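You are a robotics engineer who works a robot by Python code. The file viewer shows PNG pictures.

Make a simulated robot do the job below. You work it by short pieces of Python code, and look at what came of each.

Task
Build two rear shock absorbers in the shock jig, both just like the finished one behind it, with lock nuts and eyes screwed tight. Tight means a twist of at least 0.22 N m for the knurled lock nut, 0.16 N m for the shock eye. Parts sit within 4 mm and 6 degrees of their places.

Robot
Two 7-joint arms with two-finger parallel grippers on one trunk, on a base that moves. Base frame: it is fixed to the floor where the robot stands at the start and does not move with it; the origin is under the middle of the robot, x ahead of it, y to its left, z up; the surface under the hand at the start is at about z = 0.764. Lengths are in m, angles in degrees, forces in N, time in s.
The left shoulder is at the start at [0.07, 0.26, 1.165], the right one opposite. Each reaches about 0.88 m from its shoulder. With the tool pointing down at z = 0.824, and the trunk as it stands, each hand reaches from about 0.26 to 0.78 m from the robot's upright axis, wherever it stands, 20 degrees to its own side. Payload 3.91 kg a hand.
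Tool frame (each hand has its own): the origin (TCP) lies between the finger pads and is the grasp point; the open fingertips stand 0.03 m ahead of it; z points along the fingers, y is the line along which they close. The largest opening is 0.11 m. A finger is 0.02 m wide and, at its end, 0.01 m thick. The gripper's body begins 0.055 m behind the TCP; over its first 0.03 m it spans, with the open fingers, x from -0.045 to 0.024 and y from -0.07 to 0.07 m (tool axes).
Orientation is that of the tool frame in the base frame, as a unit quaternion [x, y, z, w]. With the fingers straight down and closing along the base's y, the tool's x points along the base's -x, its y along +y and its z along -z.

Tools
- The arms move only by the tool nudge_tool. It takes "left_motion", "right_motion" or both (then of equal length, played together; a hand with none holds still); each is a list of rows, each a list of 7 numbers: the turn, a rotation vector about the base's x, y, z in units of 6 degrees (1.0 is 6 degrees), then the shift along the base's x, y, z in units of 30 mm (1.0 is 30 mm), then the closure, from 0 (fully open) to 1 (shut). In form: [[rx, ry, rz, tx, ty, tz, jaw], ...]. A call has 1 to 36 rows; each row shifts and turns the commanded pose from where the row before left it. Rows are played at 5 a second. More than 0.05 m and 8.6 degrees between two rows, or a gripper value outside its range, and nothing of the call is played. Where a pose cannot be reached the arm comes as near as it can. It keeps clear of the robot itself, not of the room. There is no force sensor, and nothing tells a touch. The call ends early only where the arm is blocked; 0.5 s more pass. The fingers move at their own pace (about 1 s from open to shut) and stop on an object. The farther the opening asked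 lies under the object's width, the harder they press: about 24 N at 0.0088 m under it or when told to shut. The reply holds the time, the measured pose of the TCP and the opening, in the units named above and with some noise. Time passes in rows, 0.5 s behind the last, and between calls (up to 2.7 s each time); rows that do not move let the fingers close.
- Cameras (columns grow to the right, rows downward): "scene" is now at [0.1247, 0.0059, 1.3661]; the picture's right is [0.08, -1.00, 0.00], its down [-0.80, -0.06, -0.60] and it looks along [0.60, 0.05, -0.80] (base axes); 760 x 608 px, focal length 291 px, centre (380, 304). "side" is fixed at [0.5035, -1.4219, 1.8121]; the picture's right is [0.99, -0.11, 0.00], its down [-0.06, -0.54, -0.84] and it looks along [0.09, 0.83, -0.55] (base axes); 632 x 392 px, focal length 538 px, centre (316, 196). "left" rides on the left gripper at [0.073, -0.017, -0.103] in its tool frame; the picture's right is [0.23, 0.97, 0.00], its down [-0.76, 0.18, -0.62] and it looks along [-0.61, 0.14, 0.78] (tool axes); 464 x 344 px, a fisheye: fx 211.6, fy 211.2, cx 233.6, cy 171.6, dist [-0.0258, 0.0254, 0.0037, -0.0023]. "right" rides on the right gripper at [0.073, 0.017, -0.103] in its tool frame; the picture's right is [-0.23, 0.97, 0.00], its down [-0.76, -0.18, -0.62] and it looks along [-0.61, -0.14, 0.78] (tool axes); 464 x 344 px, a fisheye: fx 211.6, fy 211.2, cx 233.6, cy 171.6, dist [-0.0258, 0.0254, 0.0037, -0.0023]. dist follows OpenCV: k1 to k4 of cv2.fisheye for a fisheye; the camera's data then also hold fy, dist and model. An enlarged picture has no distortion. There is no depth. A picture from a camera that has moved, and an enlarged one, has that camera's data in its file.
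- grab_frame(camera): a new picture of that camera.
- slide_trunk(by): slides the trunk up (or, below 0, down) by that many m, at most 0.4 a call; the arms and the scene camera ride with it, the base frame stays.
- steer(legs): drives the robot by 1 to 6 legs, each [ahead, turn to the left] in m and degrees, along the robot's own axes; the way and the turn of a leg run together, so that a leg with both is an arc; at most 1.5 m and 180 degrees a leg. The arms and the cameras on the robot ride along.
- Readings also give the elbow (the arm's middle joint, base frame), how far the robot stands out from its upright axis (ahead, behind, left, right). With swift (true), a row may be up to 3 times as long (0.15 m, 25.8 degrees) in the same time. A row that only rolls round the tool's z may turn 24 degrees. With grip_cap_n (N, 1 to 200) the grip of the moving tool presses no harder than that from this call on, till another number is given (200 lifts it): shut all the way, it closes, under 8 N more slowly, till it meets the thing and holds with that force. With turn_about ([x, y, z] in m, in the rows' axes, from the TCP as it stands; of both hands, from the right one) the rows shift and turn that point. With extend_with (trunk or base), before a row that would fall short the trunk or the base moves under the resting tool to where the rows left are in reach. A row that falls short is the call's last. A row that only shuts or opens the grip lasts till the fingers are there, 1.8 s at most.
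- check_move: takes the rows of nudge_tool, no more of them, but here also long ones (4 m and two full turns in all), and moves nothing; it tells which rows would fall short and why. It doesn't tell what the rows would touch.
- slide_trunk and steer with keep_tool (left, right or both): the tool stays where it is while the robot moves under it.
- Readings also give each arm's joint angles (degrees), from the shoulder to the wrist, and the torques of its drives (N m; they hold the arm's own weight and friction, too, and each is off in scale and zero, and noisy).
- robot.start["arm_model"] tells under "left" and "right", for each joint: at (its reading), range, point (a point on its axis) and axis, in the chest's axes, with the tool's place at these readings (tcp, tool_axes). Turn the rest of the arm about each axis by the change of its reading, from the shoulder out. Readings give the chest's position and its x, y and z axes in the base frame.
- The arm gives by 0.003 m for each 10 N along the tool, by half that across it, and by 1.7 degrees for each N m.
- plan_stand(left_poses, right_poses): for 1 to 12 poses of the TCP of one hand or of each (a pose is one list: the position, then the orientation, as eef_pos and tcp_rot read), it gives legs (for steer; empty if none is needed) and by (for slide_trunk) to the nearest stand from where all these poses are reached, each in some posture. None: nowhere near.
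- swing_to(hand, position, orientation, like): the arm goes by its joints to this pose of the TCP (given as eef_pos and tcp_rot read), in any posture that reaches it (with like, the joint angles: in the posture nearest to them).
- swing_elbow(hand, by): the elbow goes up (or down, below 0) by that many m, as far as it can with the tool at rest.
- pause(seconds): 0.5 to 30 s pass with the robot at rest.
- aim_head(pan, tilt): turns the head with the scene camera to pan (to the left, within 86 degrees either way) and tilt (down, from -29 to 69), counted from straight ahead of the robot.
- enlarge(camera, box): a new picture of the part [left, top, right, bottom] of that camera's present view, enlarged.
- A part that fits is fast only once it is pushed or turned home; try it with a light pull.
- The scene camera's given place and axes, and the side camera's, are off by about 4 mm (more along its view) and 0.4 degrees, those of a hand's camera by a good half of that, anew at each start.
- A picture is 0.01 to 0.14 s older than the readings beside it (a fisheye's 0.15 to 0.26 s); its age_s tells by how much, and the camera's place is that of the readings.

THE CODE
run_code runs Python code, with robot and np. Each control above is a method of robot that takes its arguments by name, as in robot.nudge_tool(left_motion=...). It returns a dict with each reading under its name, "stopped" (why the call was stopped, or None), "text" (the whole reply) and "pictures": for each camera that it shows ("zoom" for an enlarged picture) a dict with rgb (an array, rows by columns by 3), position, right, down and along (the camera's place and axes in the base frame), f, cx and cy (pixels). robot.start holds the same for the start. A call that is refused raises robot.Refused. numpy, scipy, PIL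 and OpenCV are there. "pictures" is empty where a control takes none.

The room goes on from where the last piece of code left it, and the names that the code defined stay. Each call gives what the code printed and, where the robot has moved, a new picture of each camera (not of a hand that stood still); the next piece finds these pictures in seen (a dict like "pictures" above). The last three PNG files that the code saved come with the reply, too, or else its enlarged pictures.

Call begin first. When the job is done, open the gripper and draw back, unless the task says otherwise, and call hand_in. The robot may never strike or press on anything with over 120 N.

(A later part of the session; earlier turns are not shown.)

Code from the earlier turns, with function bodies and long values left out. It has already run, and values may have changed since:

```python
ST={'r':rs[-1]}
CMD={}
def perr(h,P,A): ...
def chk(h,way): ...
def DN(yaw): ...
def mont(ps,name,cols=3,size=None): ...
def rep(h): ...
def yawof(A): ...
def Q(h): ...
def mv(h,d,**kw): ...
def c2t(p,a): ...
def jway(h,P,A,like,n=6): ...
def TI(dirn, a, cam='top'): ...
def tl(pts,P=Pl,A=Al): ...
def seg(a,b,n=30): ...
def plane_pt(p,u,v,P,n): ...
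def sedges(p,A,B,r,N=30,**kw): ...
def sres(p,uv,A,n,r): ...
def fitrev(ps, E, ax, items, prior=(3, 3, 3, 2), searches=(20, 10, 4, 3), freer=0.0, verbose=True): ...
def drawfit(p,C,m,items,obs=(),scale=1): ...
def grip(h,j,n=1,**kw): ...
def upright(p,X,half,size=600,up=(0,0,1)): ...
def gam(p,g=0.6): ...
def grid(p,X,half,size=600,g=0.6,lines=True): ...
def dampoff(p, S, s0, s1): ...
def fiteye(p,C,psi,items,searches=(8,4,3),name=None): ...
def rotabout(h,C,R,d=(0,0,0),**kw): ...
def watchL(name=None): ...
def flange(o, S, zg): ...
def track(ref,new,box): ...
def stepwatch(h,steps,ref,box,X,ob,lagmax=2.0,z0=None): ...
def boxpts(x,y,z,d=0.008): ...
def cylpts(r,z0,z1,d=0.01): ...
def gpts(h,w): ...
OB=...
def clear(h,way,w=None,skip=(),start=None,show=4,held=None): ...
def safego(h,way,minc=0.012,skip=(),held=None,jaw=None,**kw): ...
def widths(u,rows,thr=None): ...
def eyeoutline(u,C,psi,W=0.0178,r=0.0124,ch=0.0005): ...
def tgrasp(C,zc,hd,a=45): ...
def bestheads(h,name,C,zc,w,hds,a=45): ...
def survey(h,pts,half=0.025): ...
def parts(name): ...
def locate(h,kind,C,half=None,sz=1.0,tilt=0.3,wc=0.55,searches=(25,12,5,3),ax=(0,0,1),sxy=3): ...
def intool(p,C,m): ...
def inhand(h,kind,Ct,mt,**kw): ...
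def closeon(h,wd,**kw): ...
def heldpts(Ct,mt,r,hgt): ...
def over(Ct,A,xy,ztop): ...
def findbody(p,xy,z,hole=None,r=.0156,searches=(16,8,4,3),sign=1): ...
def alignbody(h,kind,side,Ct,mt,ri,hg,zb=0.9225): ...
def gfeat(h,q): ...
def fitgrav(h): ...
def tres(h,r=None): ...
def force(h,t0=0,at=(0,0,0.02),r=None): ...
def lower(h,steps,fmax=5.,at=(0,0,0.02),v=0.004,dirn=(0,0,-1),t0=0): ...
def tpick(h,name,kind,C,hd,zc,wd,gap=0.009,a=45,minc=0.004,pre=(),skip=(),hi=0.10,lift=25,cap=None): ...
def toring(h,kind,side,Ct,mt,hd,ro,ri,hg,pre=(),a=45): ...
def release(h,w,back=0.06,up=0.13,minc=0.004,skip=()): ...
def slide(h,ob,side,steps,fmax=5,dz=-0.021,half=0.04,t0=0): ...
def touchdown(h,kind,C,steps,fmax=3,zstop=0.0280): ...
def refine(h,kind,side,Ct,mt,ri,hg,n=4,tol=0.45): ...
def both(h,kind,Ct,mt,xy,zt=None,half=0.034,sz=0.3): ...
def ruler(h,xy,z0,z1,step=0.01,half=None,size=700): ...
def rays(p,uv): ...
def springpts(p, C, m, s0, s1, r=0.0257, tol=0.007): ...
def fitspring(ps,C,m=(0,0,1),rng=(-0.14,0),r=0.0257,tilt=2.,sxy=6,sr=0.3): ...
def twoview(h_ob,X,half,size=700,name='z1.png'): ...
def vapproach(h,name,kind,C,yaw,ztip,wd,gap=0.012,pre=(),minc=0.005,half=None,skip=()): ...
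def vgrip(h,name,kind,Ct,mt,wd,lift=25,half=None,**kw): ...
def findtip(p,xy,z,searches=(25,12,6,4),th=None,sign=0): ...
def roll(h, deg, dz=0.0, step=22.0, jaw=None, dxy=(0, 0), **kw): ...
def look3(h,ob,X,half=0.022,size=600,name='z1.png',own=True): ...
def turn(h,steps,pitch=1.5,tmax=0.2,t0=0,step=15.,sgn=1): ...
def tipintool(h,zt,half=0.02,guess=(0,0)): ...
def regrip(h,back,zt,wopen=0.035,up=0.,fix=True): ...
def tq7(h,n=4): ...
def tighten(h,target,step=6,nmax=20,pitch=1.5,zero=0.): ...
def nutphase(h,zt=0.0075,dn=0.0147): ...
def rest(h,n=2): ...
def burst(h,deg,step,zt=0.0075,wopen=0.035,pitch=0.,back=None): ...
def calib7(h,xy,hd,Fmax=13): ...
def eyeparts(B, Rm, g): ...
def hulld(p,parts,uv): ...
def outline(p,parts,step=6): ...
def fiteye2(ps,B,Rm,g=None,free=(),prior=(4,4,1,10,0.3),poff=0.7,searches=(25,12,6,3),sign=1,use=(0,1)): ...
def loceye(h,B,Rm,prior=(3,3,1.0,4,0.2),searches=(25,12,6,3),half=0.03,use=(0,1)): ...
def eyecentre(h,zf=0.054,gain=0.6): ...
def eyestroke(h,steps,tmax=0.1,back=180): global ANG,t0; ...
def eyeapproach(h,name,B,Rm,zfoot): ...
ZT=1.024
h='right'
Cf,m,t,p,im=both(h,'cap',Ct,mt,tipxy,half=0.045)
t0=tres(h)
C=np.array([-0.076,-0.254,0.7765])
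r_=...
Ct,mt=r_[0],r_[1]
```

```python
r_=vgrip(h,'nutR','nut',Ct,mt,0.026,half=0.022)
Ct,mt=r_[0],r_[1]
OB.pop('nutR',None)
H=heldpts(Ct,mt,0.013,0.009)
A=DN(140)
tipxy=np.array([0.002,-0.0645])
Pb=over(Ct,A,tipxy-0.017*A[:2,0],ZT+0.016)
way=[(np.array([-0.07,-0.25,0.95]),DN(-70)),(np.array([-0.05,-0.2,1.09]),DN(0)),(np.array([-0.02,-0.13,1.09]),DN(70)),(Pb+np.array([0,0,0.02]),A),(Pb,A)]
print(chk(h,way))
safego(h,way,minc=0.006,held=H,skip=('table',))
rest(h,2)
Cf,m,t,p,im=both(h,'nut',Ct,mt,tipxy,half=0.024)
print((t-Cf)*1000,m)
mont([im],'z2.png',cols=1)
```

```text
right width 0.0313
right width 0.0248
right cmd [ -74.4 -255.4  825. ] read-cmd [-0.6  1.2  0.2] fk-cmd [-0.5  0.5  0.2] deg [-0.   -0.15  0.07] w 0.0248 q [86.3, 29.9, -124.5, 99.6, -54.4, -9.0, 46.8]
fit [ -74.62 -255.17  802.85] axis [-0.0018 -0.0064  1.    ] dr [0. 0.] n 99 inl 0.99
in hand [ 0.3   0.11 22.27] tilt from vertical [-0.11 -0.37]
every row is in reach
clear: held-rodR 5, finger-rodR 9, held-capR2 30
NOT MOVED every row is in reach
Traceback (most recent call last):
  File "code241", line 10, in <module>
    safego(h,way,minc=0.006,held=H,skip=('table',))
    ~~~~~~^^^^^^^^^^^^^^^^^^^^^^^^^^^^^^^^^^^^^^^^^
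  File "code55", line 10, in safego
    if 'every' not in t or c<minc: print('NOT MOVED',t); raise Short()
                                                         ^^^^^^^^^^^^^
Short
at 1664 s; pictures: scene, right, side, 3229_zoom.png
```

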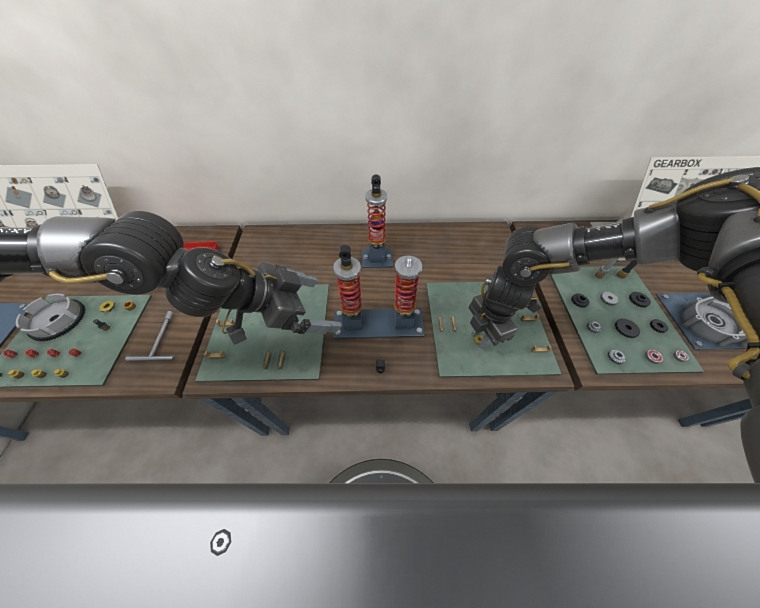

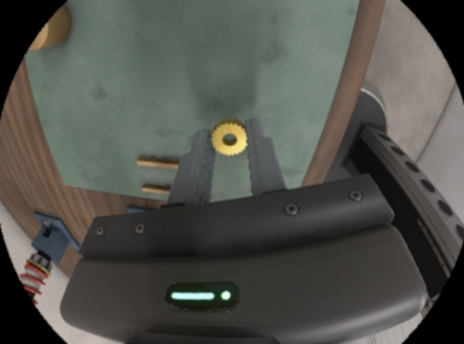

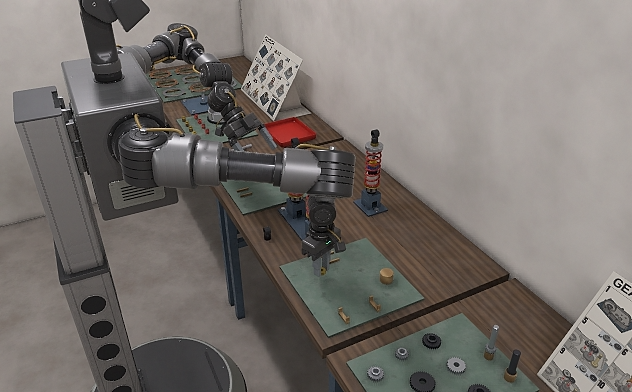

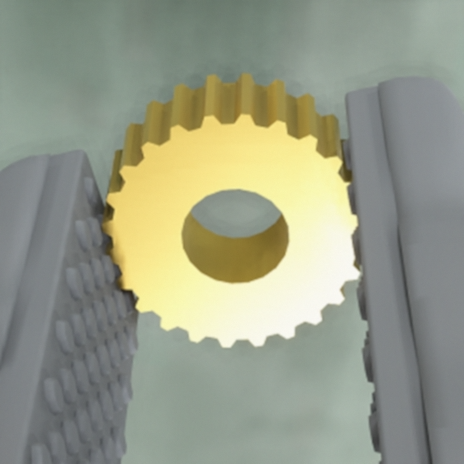

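```python
safego(h,way,minc=0.004,held=H,skip=('table',))
rest(h,2)
Cf,m,t,p,im=both(h,'nut',Ct,mt,tipxy,half=0.024)
print((t-Cf)*1000,m)
mont([im],'z2.png',cols=1)
```

```text
clear: held-rodR 5, finger-rodR 9, held-capR2 30
right cmd [  15.2  -75.7 1062.3] read-cmd [-0.2  0.8  1.5] fk-cmd [-0.5  1.6  1.6] deg [ 0.1  -0.06 -0.34] w 0.0248 q [118.4, 0.3, -131.5, 86.5, -50.0, 30.7, -143.9]
fit [  14.95  -75.05 1040.91] axis [-0.0038  0.0041  1.    ] dr [ 0. -0.] n 89 inl 0.99
tip [   1.74  -63.48 1024.  ] res 0.062 n 59
[-13.2092  11.5679 -16.9063] [-0.0038  0.0041  1.    ]
at 1675 s; pictures: scene, right, side, z2.png
```

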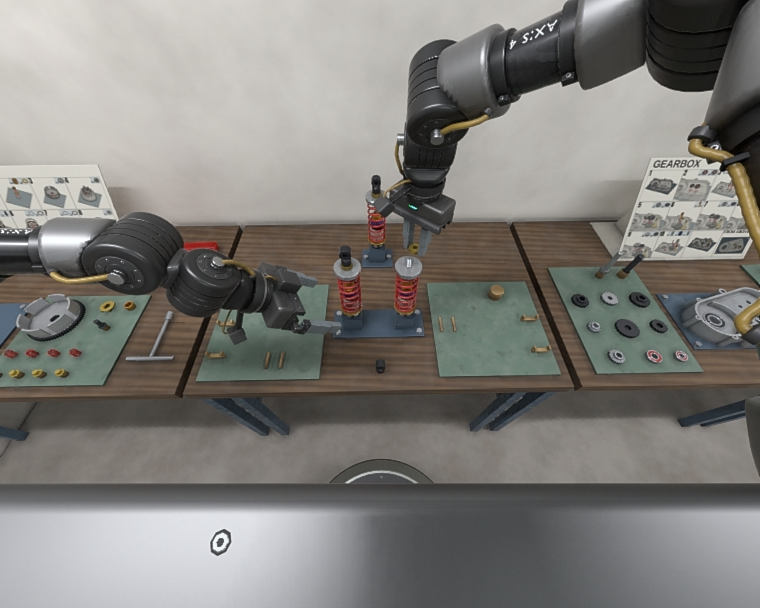

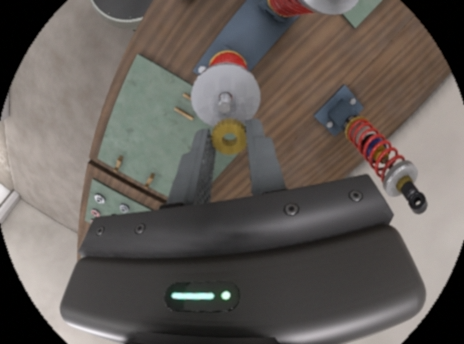

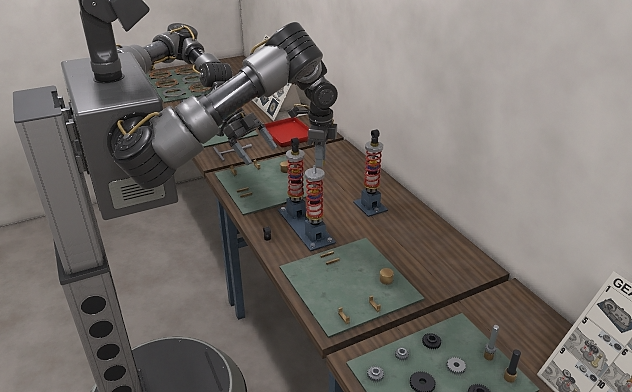

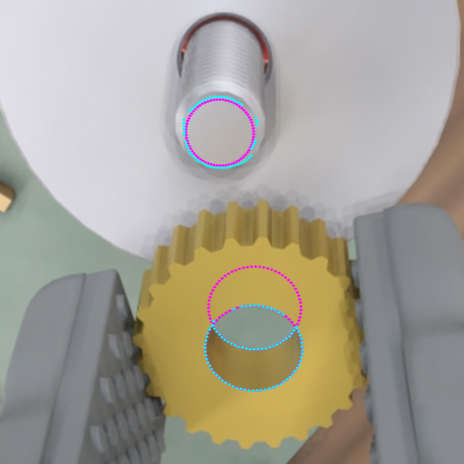

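```python
d=(t-Cf)*1000
mv(h,(d[0],d[1],0)); mv(h,(0,0,-5.5),v=0.004); rest(h,1)
Xt=np.array([t[0],t[1],1.026])
look3(h,'left',Xt,half=0.022)
```

```text
right cmd [   2.   -64.1 1062.4] read-cmd [0.4 0.3 2.2] fk-cmd [-0.3  0.6  2.6] deg [0.05 0.1  0.27] w 0.0248 q [118.9, -0.2, -130.0, 88.9, -50.3, 29.6, -141.8]
right cmd [   2.   -64.1 1056.9] read-cmd [0.9 1.7 3.1] fk-cmd [-0.4  1.1  1.4] deg [-0.01  0.    0.27] w 0.0248 q [118.1, -0.3, -130.2, 88.7, -50.1, 29.0, -141.7]
px/mm 13.636363636363638
at 1677 s; pictures: scene, right, side, z1.png
```

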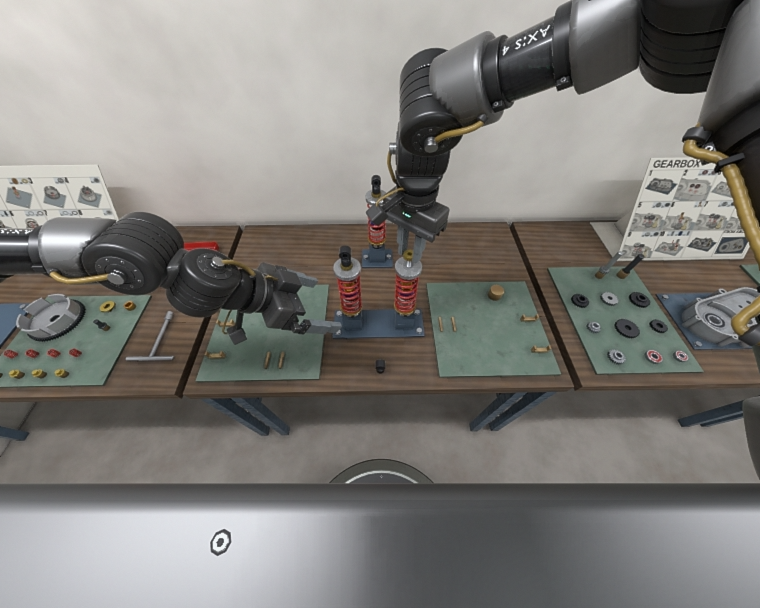

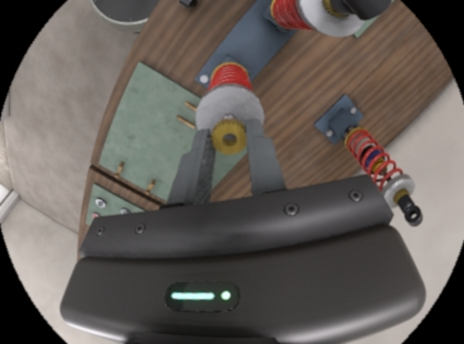

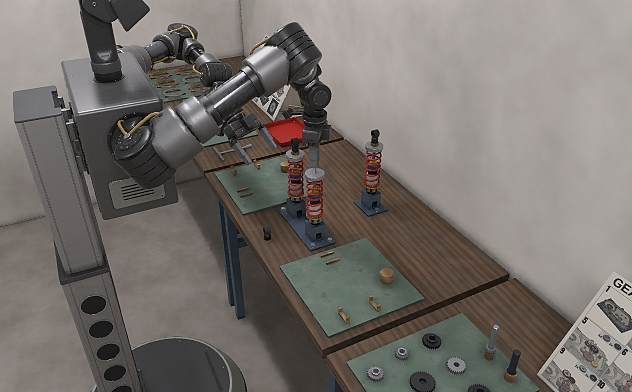

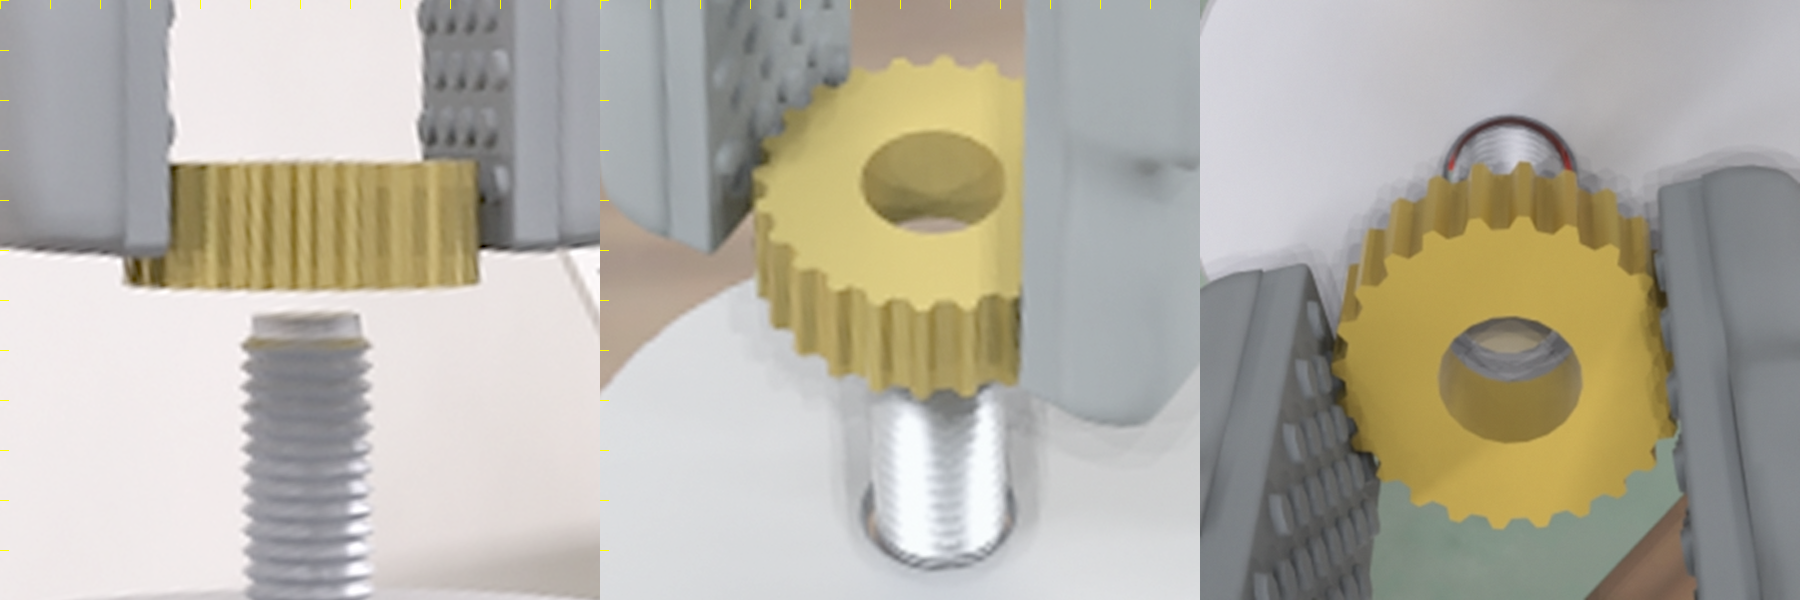

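```python
mv(h,(-0.15,-0.15,0)); rest(h,1); t0=tres(h)
lower(h,[1.5,1,1,1,1.5,2,3,3,2,1,1,1,1,0.7,0.7,0.7,0.7,0.7],fmax=3.0,t0=t0,v=0.003)
look3(h,'left',np.array([t[0],t[1],1.012]),half=0.022)
print(CMD[h][0])
```

```text
right cmd [   1.8  -64.2 1056.9] read-cmd [1.3 1.9 3. ] fk-cmd [-0.4  1.8  1.2] deg [-0.01  0.    0.27] w 0.0248 q [118.1, -0.4, -130.2, 88.7, -50.1, 29.0, -141.7]
z 1055.4 F [-1.1  0.1  1.4] dz_fk 1.8
z 1054.4 F [-0.5 -0.   0.3] dz_fk 0.9
z 1053.4 F [-1.  -0.1  1.7] dz_fk 0.9
z 1052.4 F [-0.2  0.5 -0.6] dz_fk 1.0
z 1050.9 F [-0.4  0.1 -0.4] dz_fk 1.8
z 1048.9 F [-0.4  0.1  0.2] dz_fk 1.3
z 1045.9 F [-0.3  0.1  1.9] dz_fk 1.3
z 1042.9 F [-0.1  0.1 -0.1] dz_fk 0.7
z 1040.9 F [-0.8 -0.   1. ] dz_fk 1.0
z 1039.9 F [-0.5  0.   0.3] dz_fk 1.0
z 1038.9 F [-0.3  0.2  1. ] dz_fk 1.4
z 1037.9 F [-0.3 -0.1 -0.4] dz_fk 1.3
z 1036.9 F [0.  0.  0.7] dz_fk 2.4
z 1036.2 F [ 0.2 -0.4  0.7] dz_fk 1.2
z 1035.5 F [ 0.  -0.7  4.1] dz_fk 1.7
px/mm 13.636363636363638
[ 0.0018 -0.0642  1.0355]
at 1686 s; pictures: scene, right, side, z1.png
```

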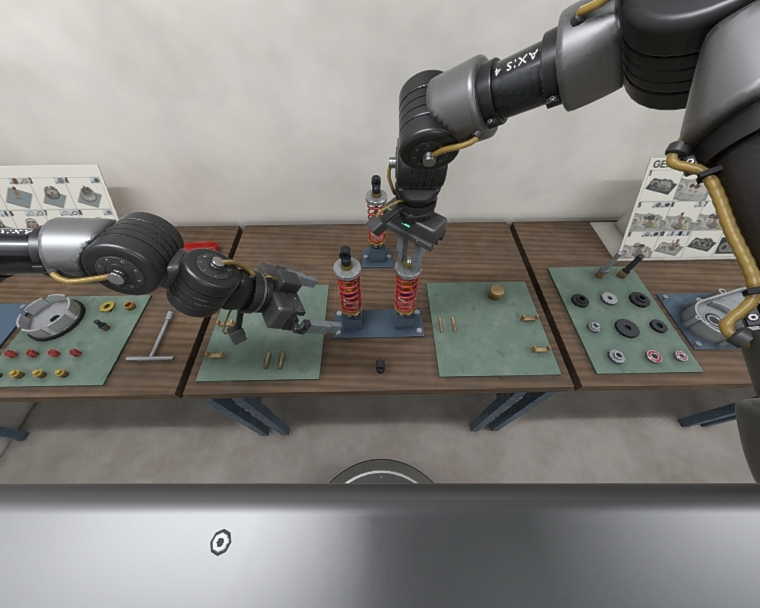

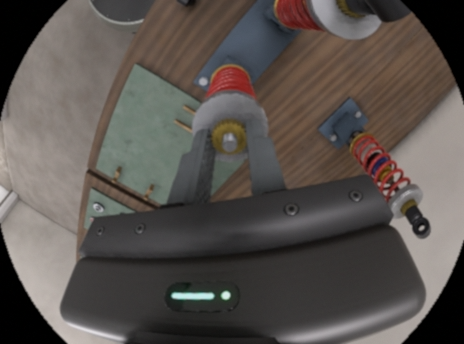

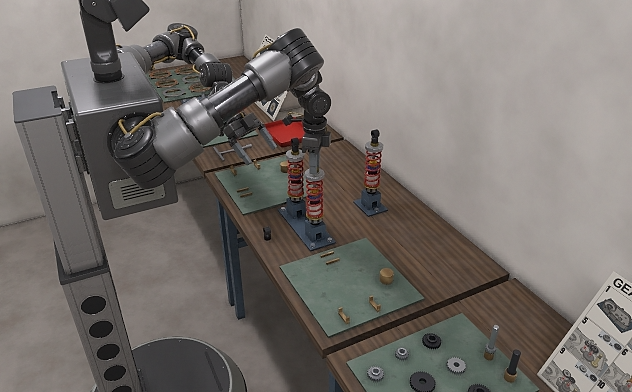

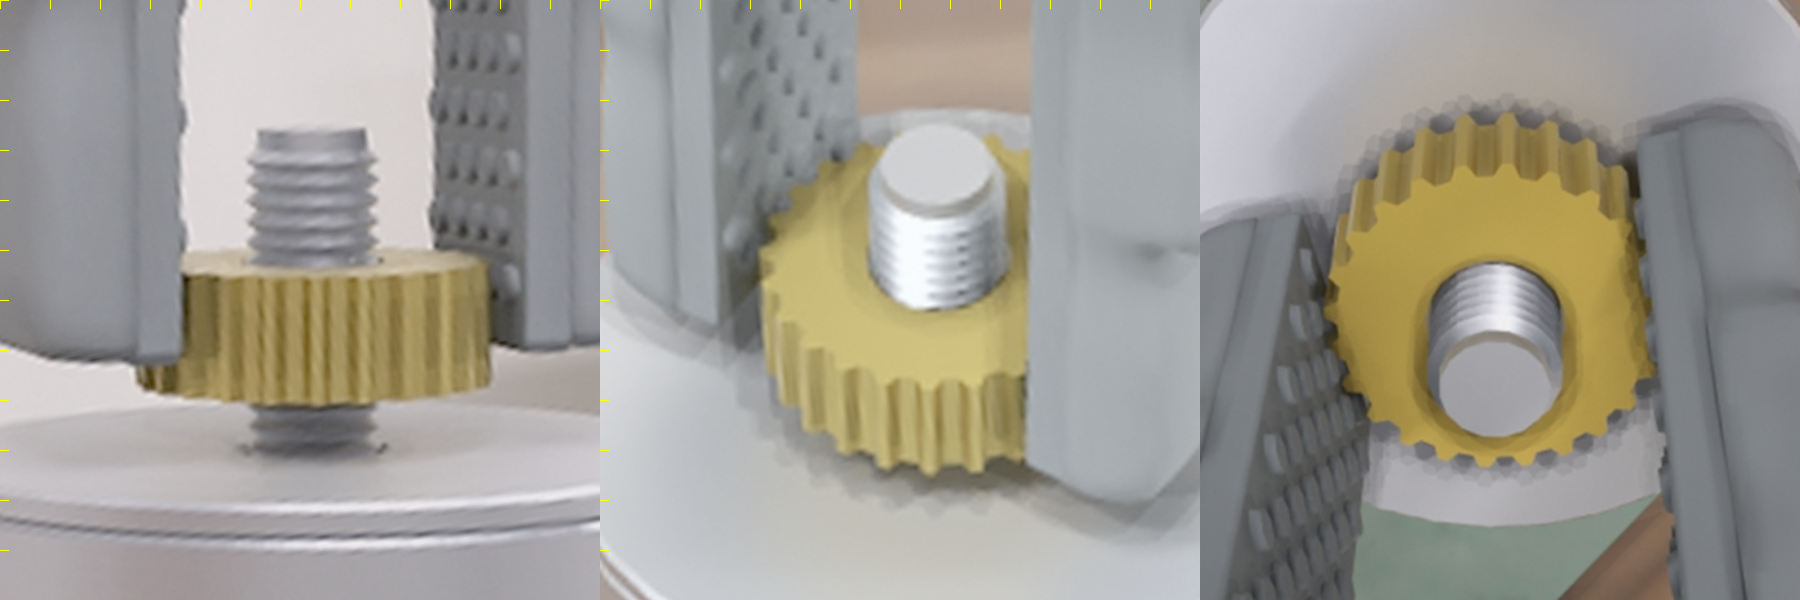

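```python
mv(h,(0,0,-0.4),v=0.002); rest(h,1)
print('F',force(h,t0).round(1),'tq',tq7(h,2))
zt=CMD[h][0][2]+0.0012-ZT
print('zt',zt)
ph0,imA=nutphase(h,zt,0.0222-zt)
mv(h,(0,0,0.7),v=0.002)
NANG=0
t0[6]=0
for s in [30,30,60,90,90]:
    hit=turn(h,[s],pitch=1.25,tmax=0.12,t0=t0); NANG+=s
    if hit: break
rest(h,1)
look3(h,'left',np.array([t[0],t[1],1.012]),half=0.022)
print(NANG,yawof(CMD[h][1]))
mont([imA],'z2.png',cols=1)
```

```text
right cmd [   1.8  -64.2 1035.1] read-cmd [-0.2  0.1  1.4] fk-cmd [0.4 0.  2. ] deg [-0.07 -0.09  0.14] w 0.0248 q [115.9, -0.6, -130.9, 88.6, -49.3, 26.8, -141.5]
F [ 0.1 -0.8  3.6] tq -0.009200626335590517
zt 0.012277063335542238
tooth phase 2.29 (sides [3.42 1.15], amp [0.05  0.071]) score 68
right cmd [   1.8  -64.2 1035.8] read-cmd [-0.1  0.1  0.7] fk-cmd [0.5 0.1 1.2] deg [-0.07 -0.09  0.14] w 0.0248 q [115.9, -0.6, -130.9, 88.6, -49.3, 26.8, -141.5]
j7 -114.4 z 1035.7 tq -0.014 raw -0.160 F [0.2 0.9 0.9] err [0.3 2.1 3.1] [ 0.24 -0.08  0.1 ] w 0.0242
j7 -86.8 z 1035.6 tq 0.087 raw -0.060 F [-0.7  0.6  3.3] err [0.2 2.1 3. ] [ 0.01 -0.25 -0.1 ] w 0.0242
j7 -31.2 z 1035.4 tq -0.023 raw -0.170 F [-0.   0.2  4.7] err [-1.2  1.4  2.6] [-0.22 -0.22 -0.12] w 0.0242
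j7 58.9 z 1035.0 tq -0.045 raw -0.190 F [0.  0.6 4.6] err [-0.9  1.6  2.6] [ 0.   -0.17 -0.26] w 0.0242
j7 149.0 z 1034.7 tq 0.025 raw -0.120 F [0.6 0.4 4.5] err [0.2 0.8 0.9] [-0.24  0.11 -0.27] w 0.0242
px/mm 13.636363636363638
300 -160.02421512359174
at 1696 s; pictures: scene, right, side, z1.png, z2.png
```

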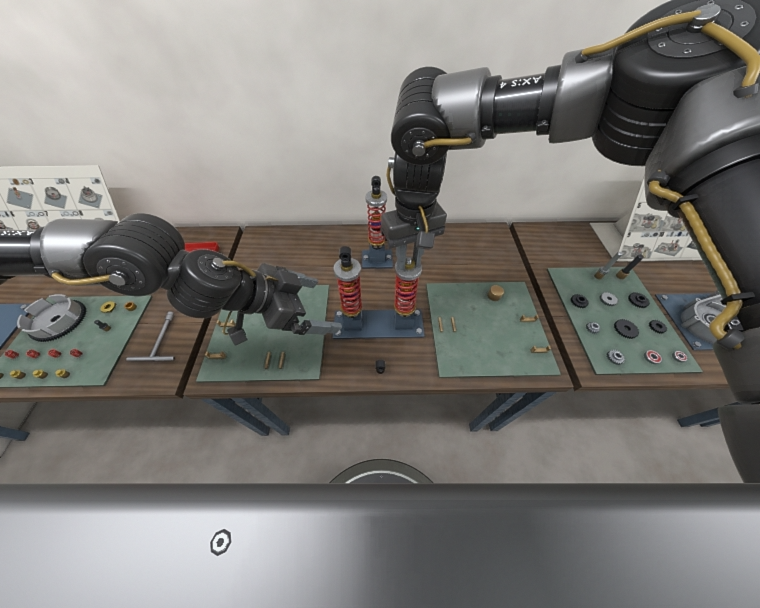

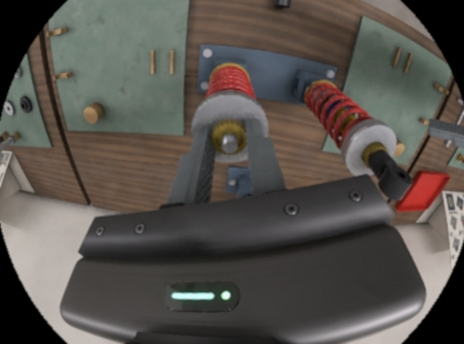

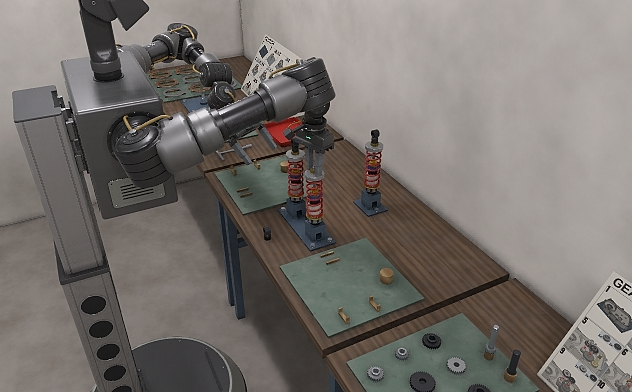

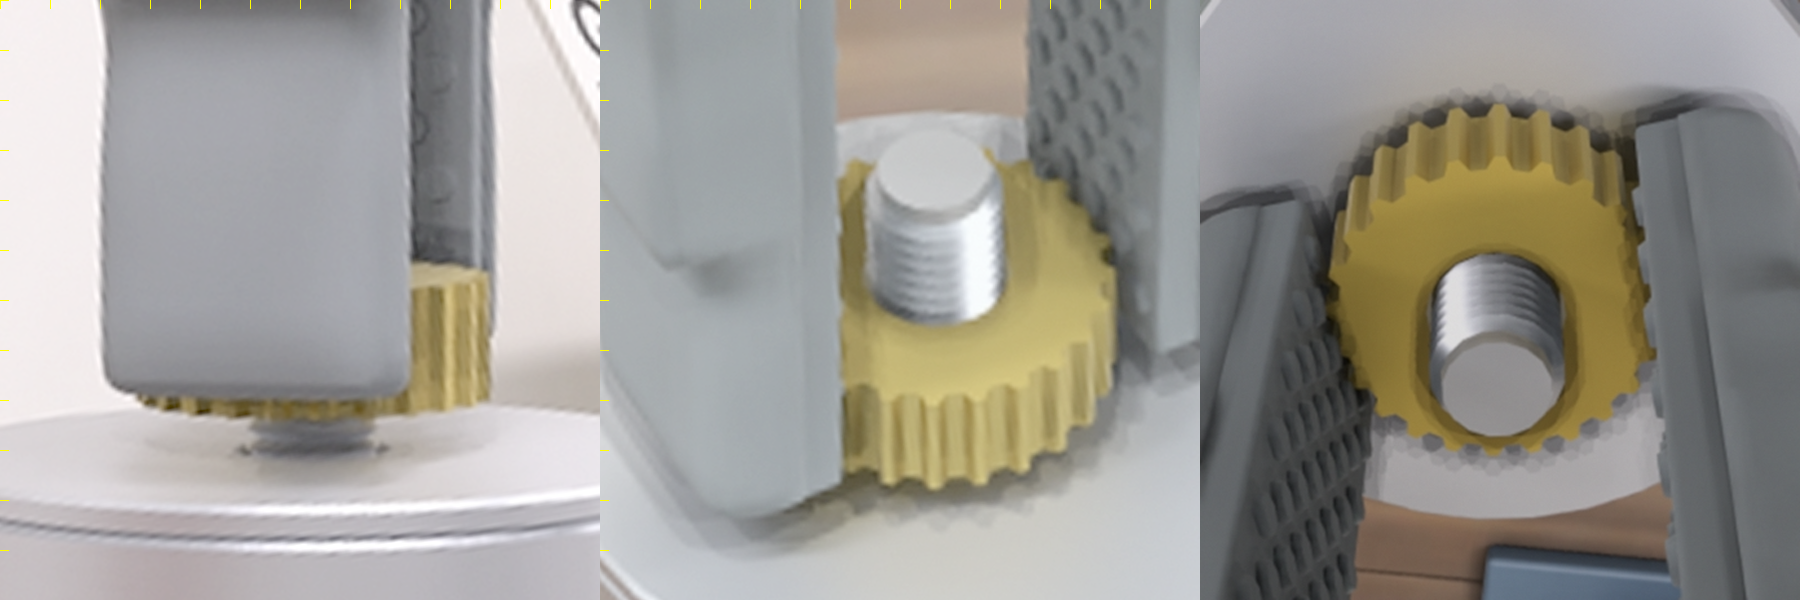

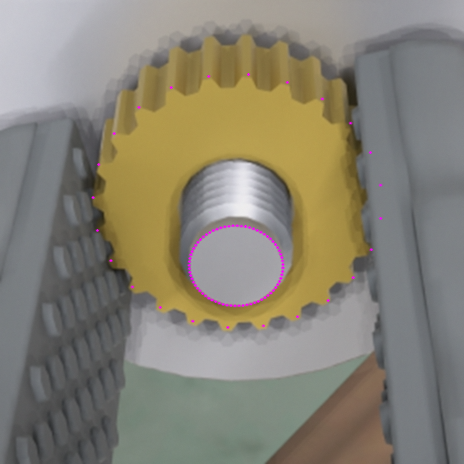

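```python
def ztn(): return CMD[h][0][2]+0.0012-ZT
PH=[]
def nreg(back=300):
    grip(h,1-0.035/0.11); roll(h,back,log=False); rest(h,1)
    zt=ztn(); c,im,sc=tipintool(h,zt)
    if sc>40 and np.linalg.norm(c[:2])>0.0008: mv(h,CMD[h][1]@np.r_[c[:2],0]*1000*0.6,quiet=True)
    ph,im=nutphase(h,zt,0.0222-zt); PH.append((NANG,ph)); return im
ims=[]
mv(h,(0,0,0.5),quiet=True)
for k in range(3):
    ims.append(nreg())
    grip(h,1-0.030/0.11); grip(h,1.0,2); t0=tres(h); t0[6]=0
    for s in [100,100,100]:
        hit=turn(h,[s],pitch=1.25,tmax=0.12,t0=t0); NANG+=s
        if hit: break
    if hit: break
print(NANG,PH)
if not hit: ims.append(nreg())
look3(h,'left',np.array([t[0],t[1],1.010]),half=0.022)
mont(ims,'z2.png',cols=4,size=440)
```

```text
right width 0.0355
tip in tool [-1.29  0.83 12.44] score 68
tooth phase 4.65 (sides [3.33 5.98], amp [0.073 0.06 ]) score 68
right width 0.0305
right width 0.0241
j7 -50.6 z 1034.9 tq -0.004 raw -0.150 F [-1.9 -0.7 -0.7] err [-0.7  1.3  0.7] [-0.09 -0.13 -0.31] w 0.0241
j7 48.8 z 1034.5 tq -0.055 raw -0.200 F [-0.4  0.7  0.1] err [-0.4  1.2  0.7] [-0.14 -0.18 -0.49] w 0.0241
j7 148.3 z 1034.2 tq -0.045 raw -0.190 F [-0.2  0.2 -6.6] err [ 0.9 -0.   0.9] [-0.12 -0.   -0.12] w 0.0241
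right width 0.0354
tip in tool [ 1.02 -0.56 11.4 ] score 66
tooth phase 5.46 (sides [3.96 6.96], amp [0.073 0.057]) score 68
right width 0.0304
right width 0.0245
j7 -50.0 z 1033.8 tq 0.077 raw -0.070 F [-0.7  0.5 -4.6] err [-0.5  0.3  0.9] [-0.18 -0.26 -0.05] w 0.0245
j7 49.6 z 1033.5 tq 0.006 raw -0.140 F [ 0.3  0.2 -2.7] err [-0.1  0.2  0.1] [-0.14 -0.18 -0.24] w 0.0245
j7 148.6 z 1033.2 tq -0.035 raw -0.180 F [ 0.7  0.7 -6.2] err [0.4 0.3 0.4] [-0.24 -0.12  0.14] w 0.0245
right width 0.0354
tip in tool [ 1.17  0.88 10.35] score 68
tooth phase 5.36 (sides [4.32 6.4 ], amp [0.072 0.046]) score 69
right width 0.0303
right width 0.0242
j7 -51.0 z 1032.8 tq -0.044 raw -0.190 F [-0.2 -0.3  0.9] err [-0.3  0.6  3.2] [-0.2  -0.14 -0.15] w 0.0242
j7 49.5 z 1032.5 tq -0.034 raw -0.180 F [ 0.3 -0.1  1.4] err [-0.5  0.7  3.1] [-0.24  0.06 -0.35] w 0.0242
j7 148.7 z 1032.1 tq -0.084 raw -0.230 F [-0.7  0.2 -4.7] err [-0.1 -0.5  4.2] [ 0.11  0.22 -0.37] w 0.0242
1200 [(300, np.float64(4.651902116171197)), (600, np.float64(5.459619936775649)), (900, np.float64(5.362132355097091))]
right width 0.0354
tip in tool [1.64 0.41 9.31] score 69
tooth phase 5.36 (sides [4.87 5.85], amp [0.075 0.034]) score 69
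px/mm 13.636363636363638
at 1741 s; pictures: scene, right, side, z1.png, z2.png
```

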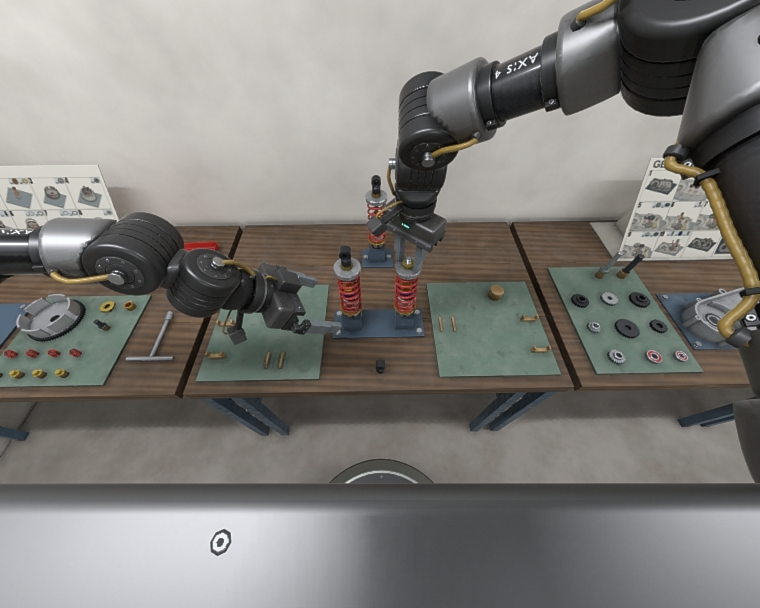

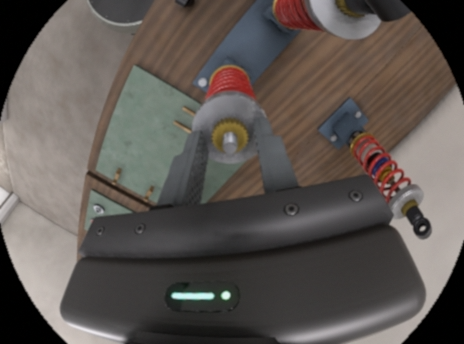

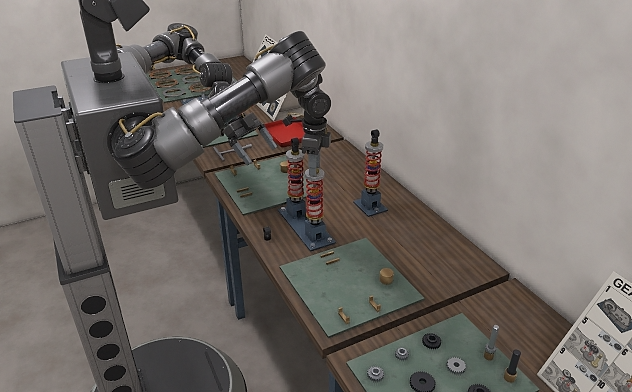

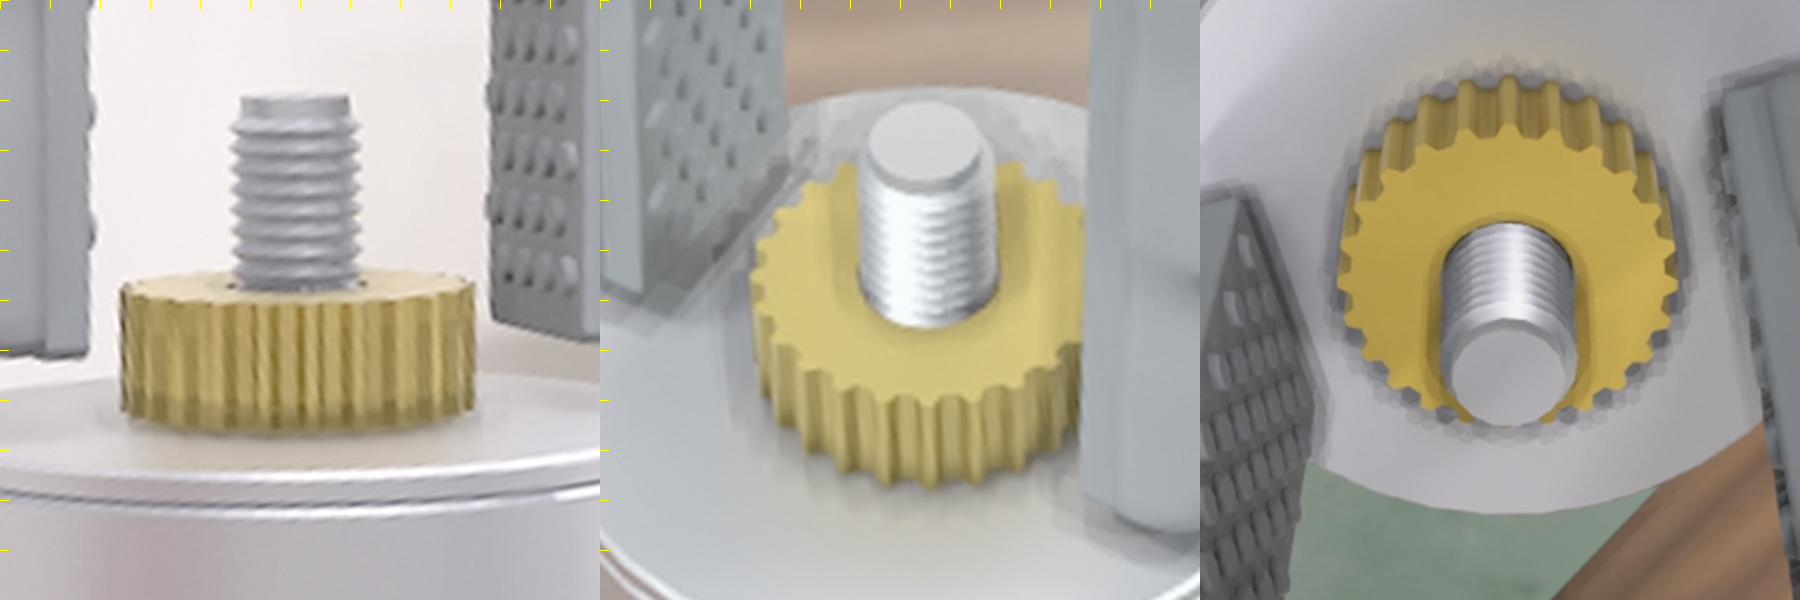

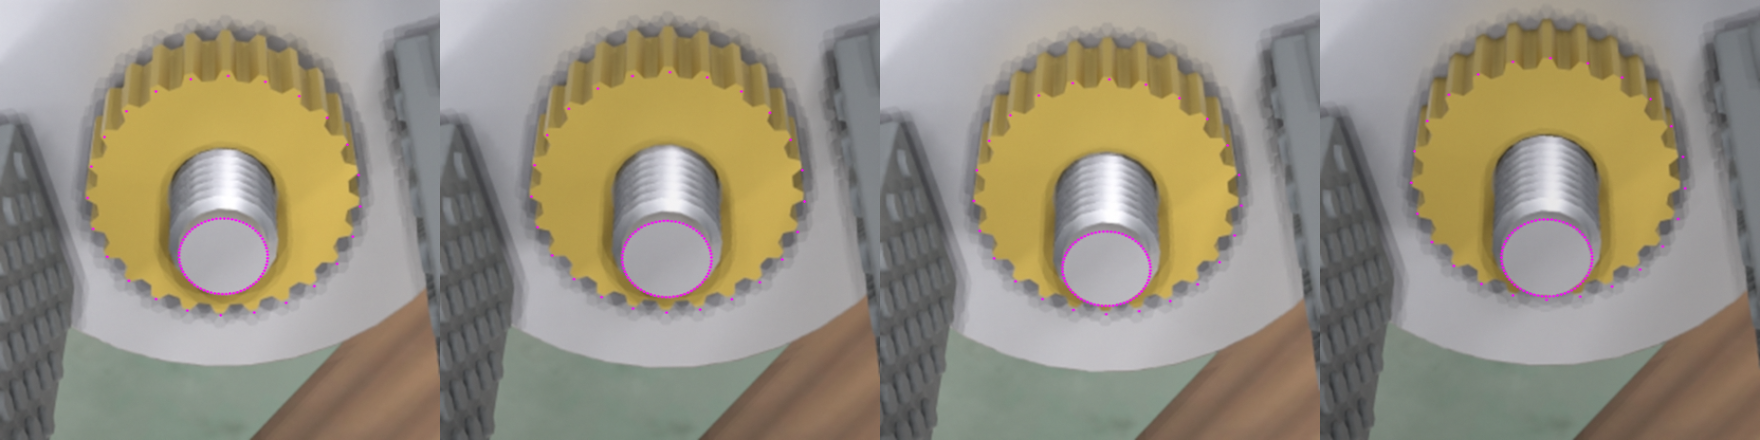

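```python
mv(h,(0,0,-2.2),v=0.002); rest(h,1)
grip(h,1-0.030/0.11); grip(h,1.0,2); t0=tres(h); t0[6]=0
look3(h,'left',np.array([t[0],t[1],1.008]),half=0.022,name='z2.png')
LOG=[]
def step7(s,n=5):
    global NANG
    roll(h,-s,dz=-1.25*s/360,step=15,log=False); NANG+=s
    a=tq7(h,n); e=perr(h,*CMD[h]); w=ST['r'][h+'_grip_width']
    LOG.append((NANG,a,w)); print('ang %.1f j7 %.1f tq %.3f F %s yawerr %.2f w %.4f'%(NANG,Q(h)[6],a,force(h,t0).round(1),e[1][2],w)); return a
for s in [60,40,20,20,15,15,10,10,10,8,8,6,6]:
    a=step7(s)
    if abs(a)>0.16: break
look3(h,'left',np.array([t[0],t[1],1.008]),half=0.022)
```

```text
right cmd [   1.2  -62.5 1029.9] read-cmd [-0.6  0.6  5.3] fk-cmd [-0.3  1.3  5.4] deg [ 0.05  0.1  -0.2 ] w 0.0354 q [114.7, -0.1, -129.4, 88.2, -51.0, 25.8, -142.0]
right width 0.0304
right width 0.0244
px/mm 13.636363636363638
ang 1260.0 j7 -86.9 tq 0.063 F [1.2 0.3 2.5] yawerr -0.43 w 0.0244
ang 1300.0 j7 -50.2 tq -0.034 F [ 1.1 -0.5 -0.1] yawerr -0.31 w 0.0244
ang 1320.0 j7 -30.2 tq -0.003 F [1.  0.2 2.9] yawerr -0.01 w 0.0244
ang 1340.0 j7 -9.9 tq -0.033 F [ 0.6 -0.4  0. ] yawerr 0.12 w 0.0244
ang 1355.0 j7 4.7 tq 0.026 F [ 0.4 -0.1  0.1] yawerr -0.36 w 0.0244
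ang 1370.0 j7 20.0 tq -0.036 F [ 0.8  0.4 -0.5] yawerr -0.15 w 0.0244
ang 1380.0 j7 29.3 tq -0.016 F [0.6 0.4 0.2] yawerr -0.09 w 0.0244
ang 1390.0 j7 39.4 tq 0.042 F [ 1.   0.2 -0.4] yawerr -0.27 w 0.0244
ang 1400.0 j7 49.3 tq 0.028 F [0.9 0.3 0.1] yawerr -0.13 w 0.0244
ang 1408.0 j7 57.0 tq 0.079 F [ 1.9 -0.   0.2] yawerr 0.10 w 0.0244
ang 1416.0 j7 65.9 tq 0.114 F [ 0.3 -0.1  0.1] yawerr -0.16 w 0.0244
ang 1422.0 j7 71.6 tq 0.115 F [ 1.6 -0.4  0.6] yawerr 0.10 w 0.0244
ang 1428.0 j7 76.7 tq 0.146 F [-0.   2.1  0.2] yawerr 0.03 w 0.0244
px/mm 13.636363636363638
at 1773 s; pictures: scene, right, side, z2.png, z1.png
```

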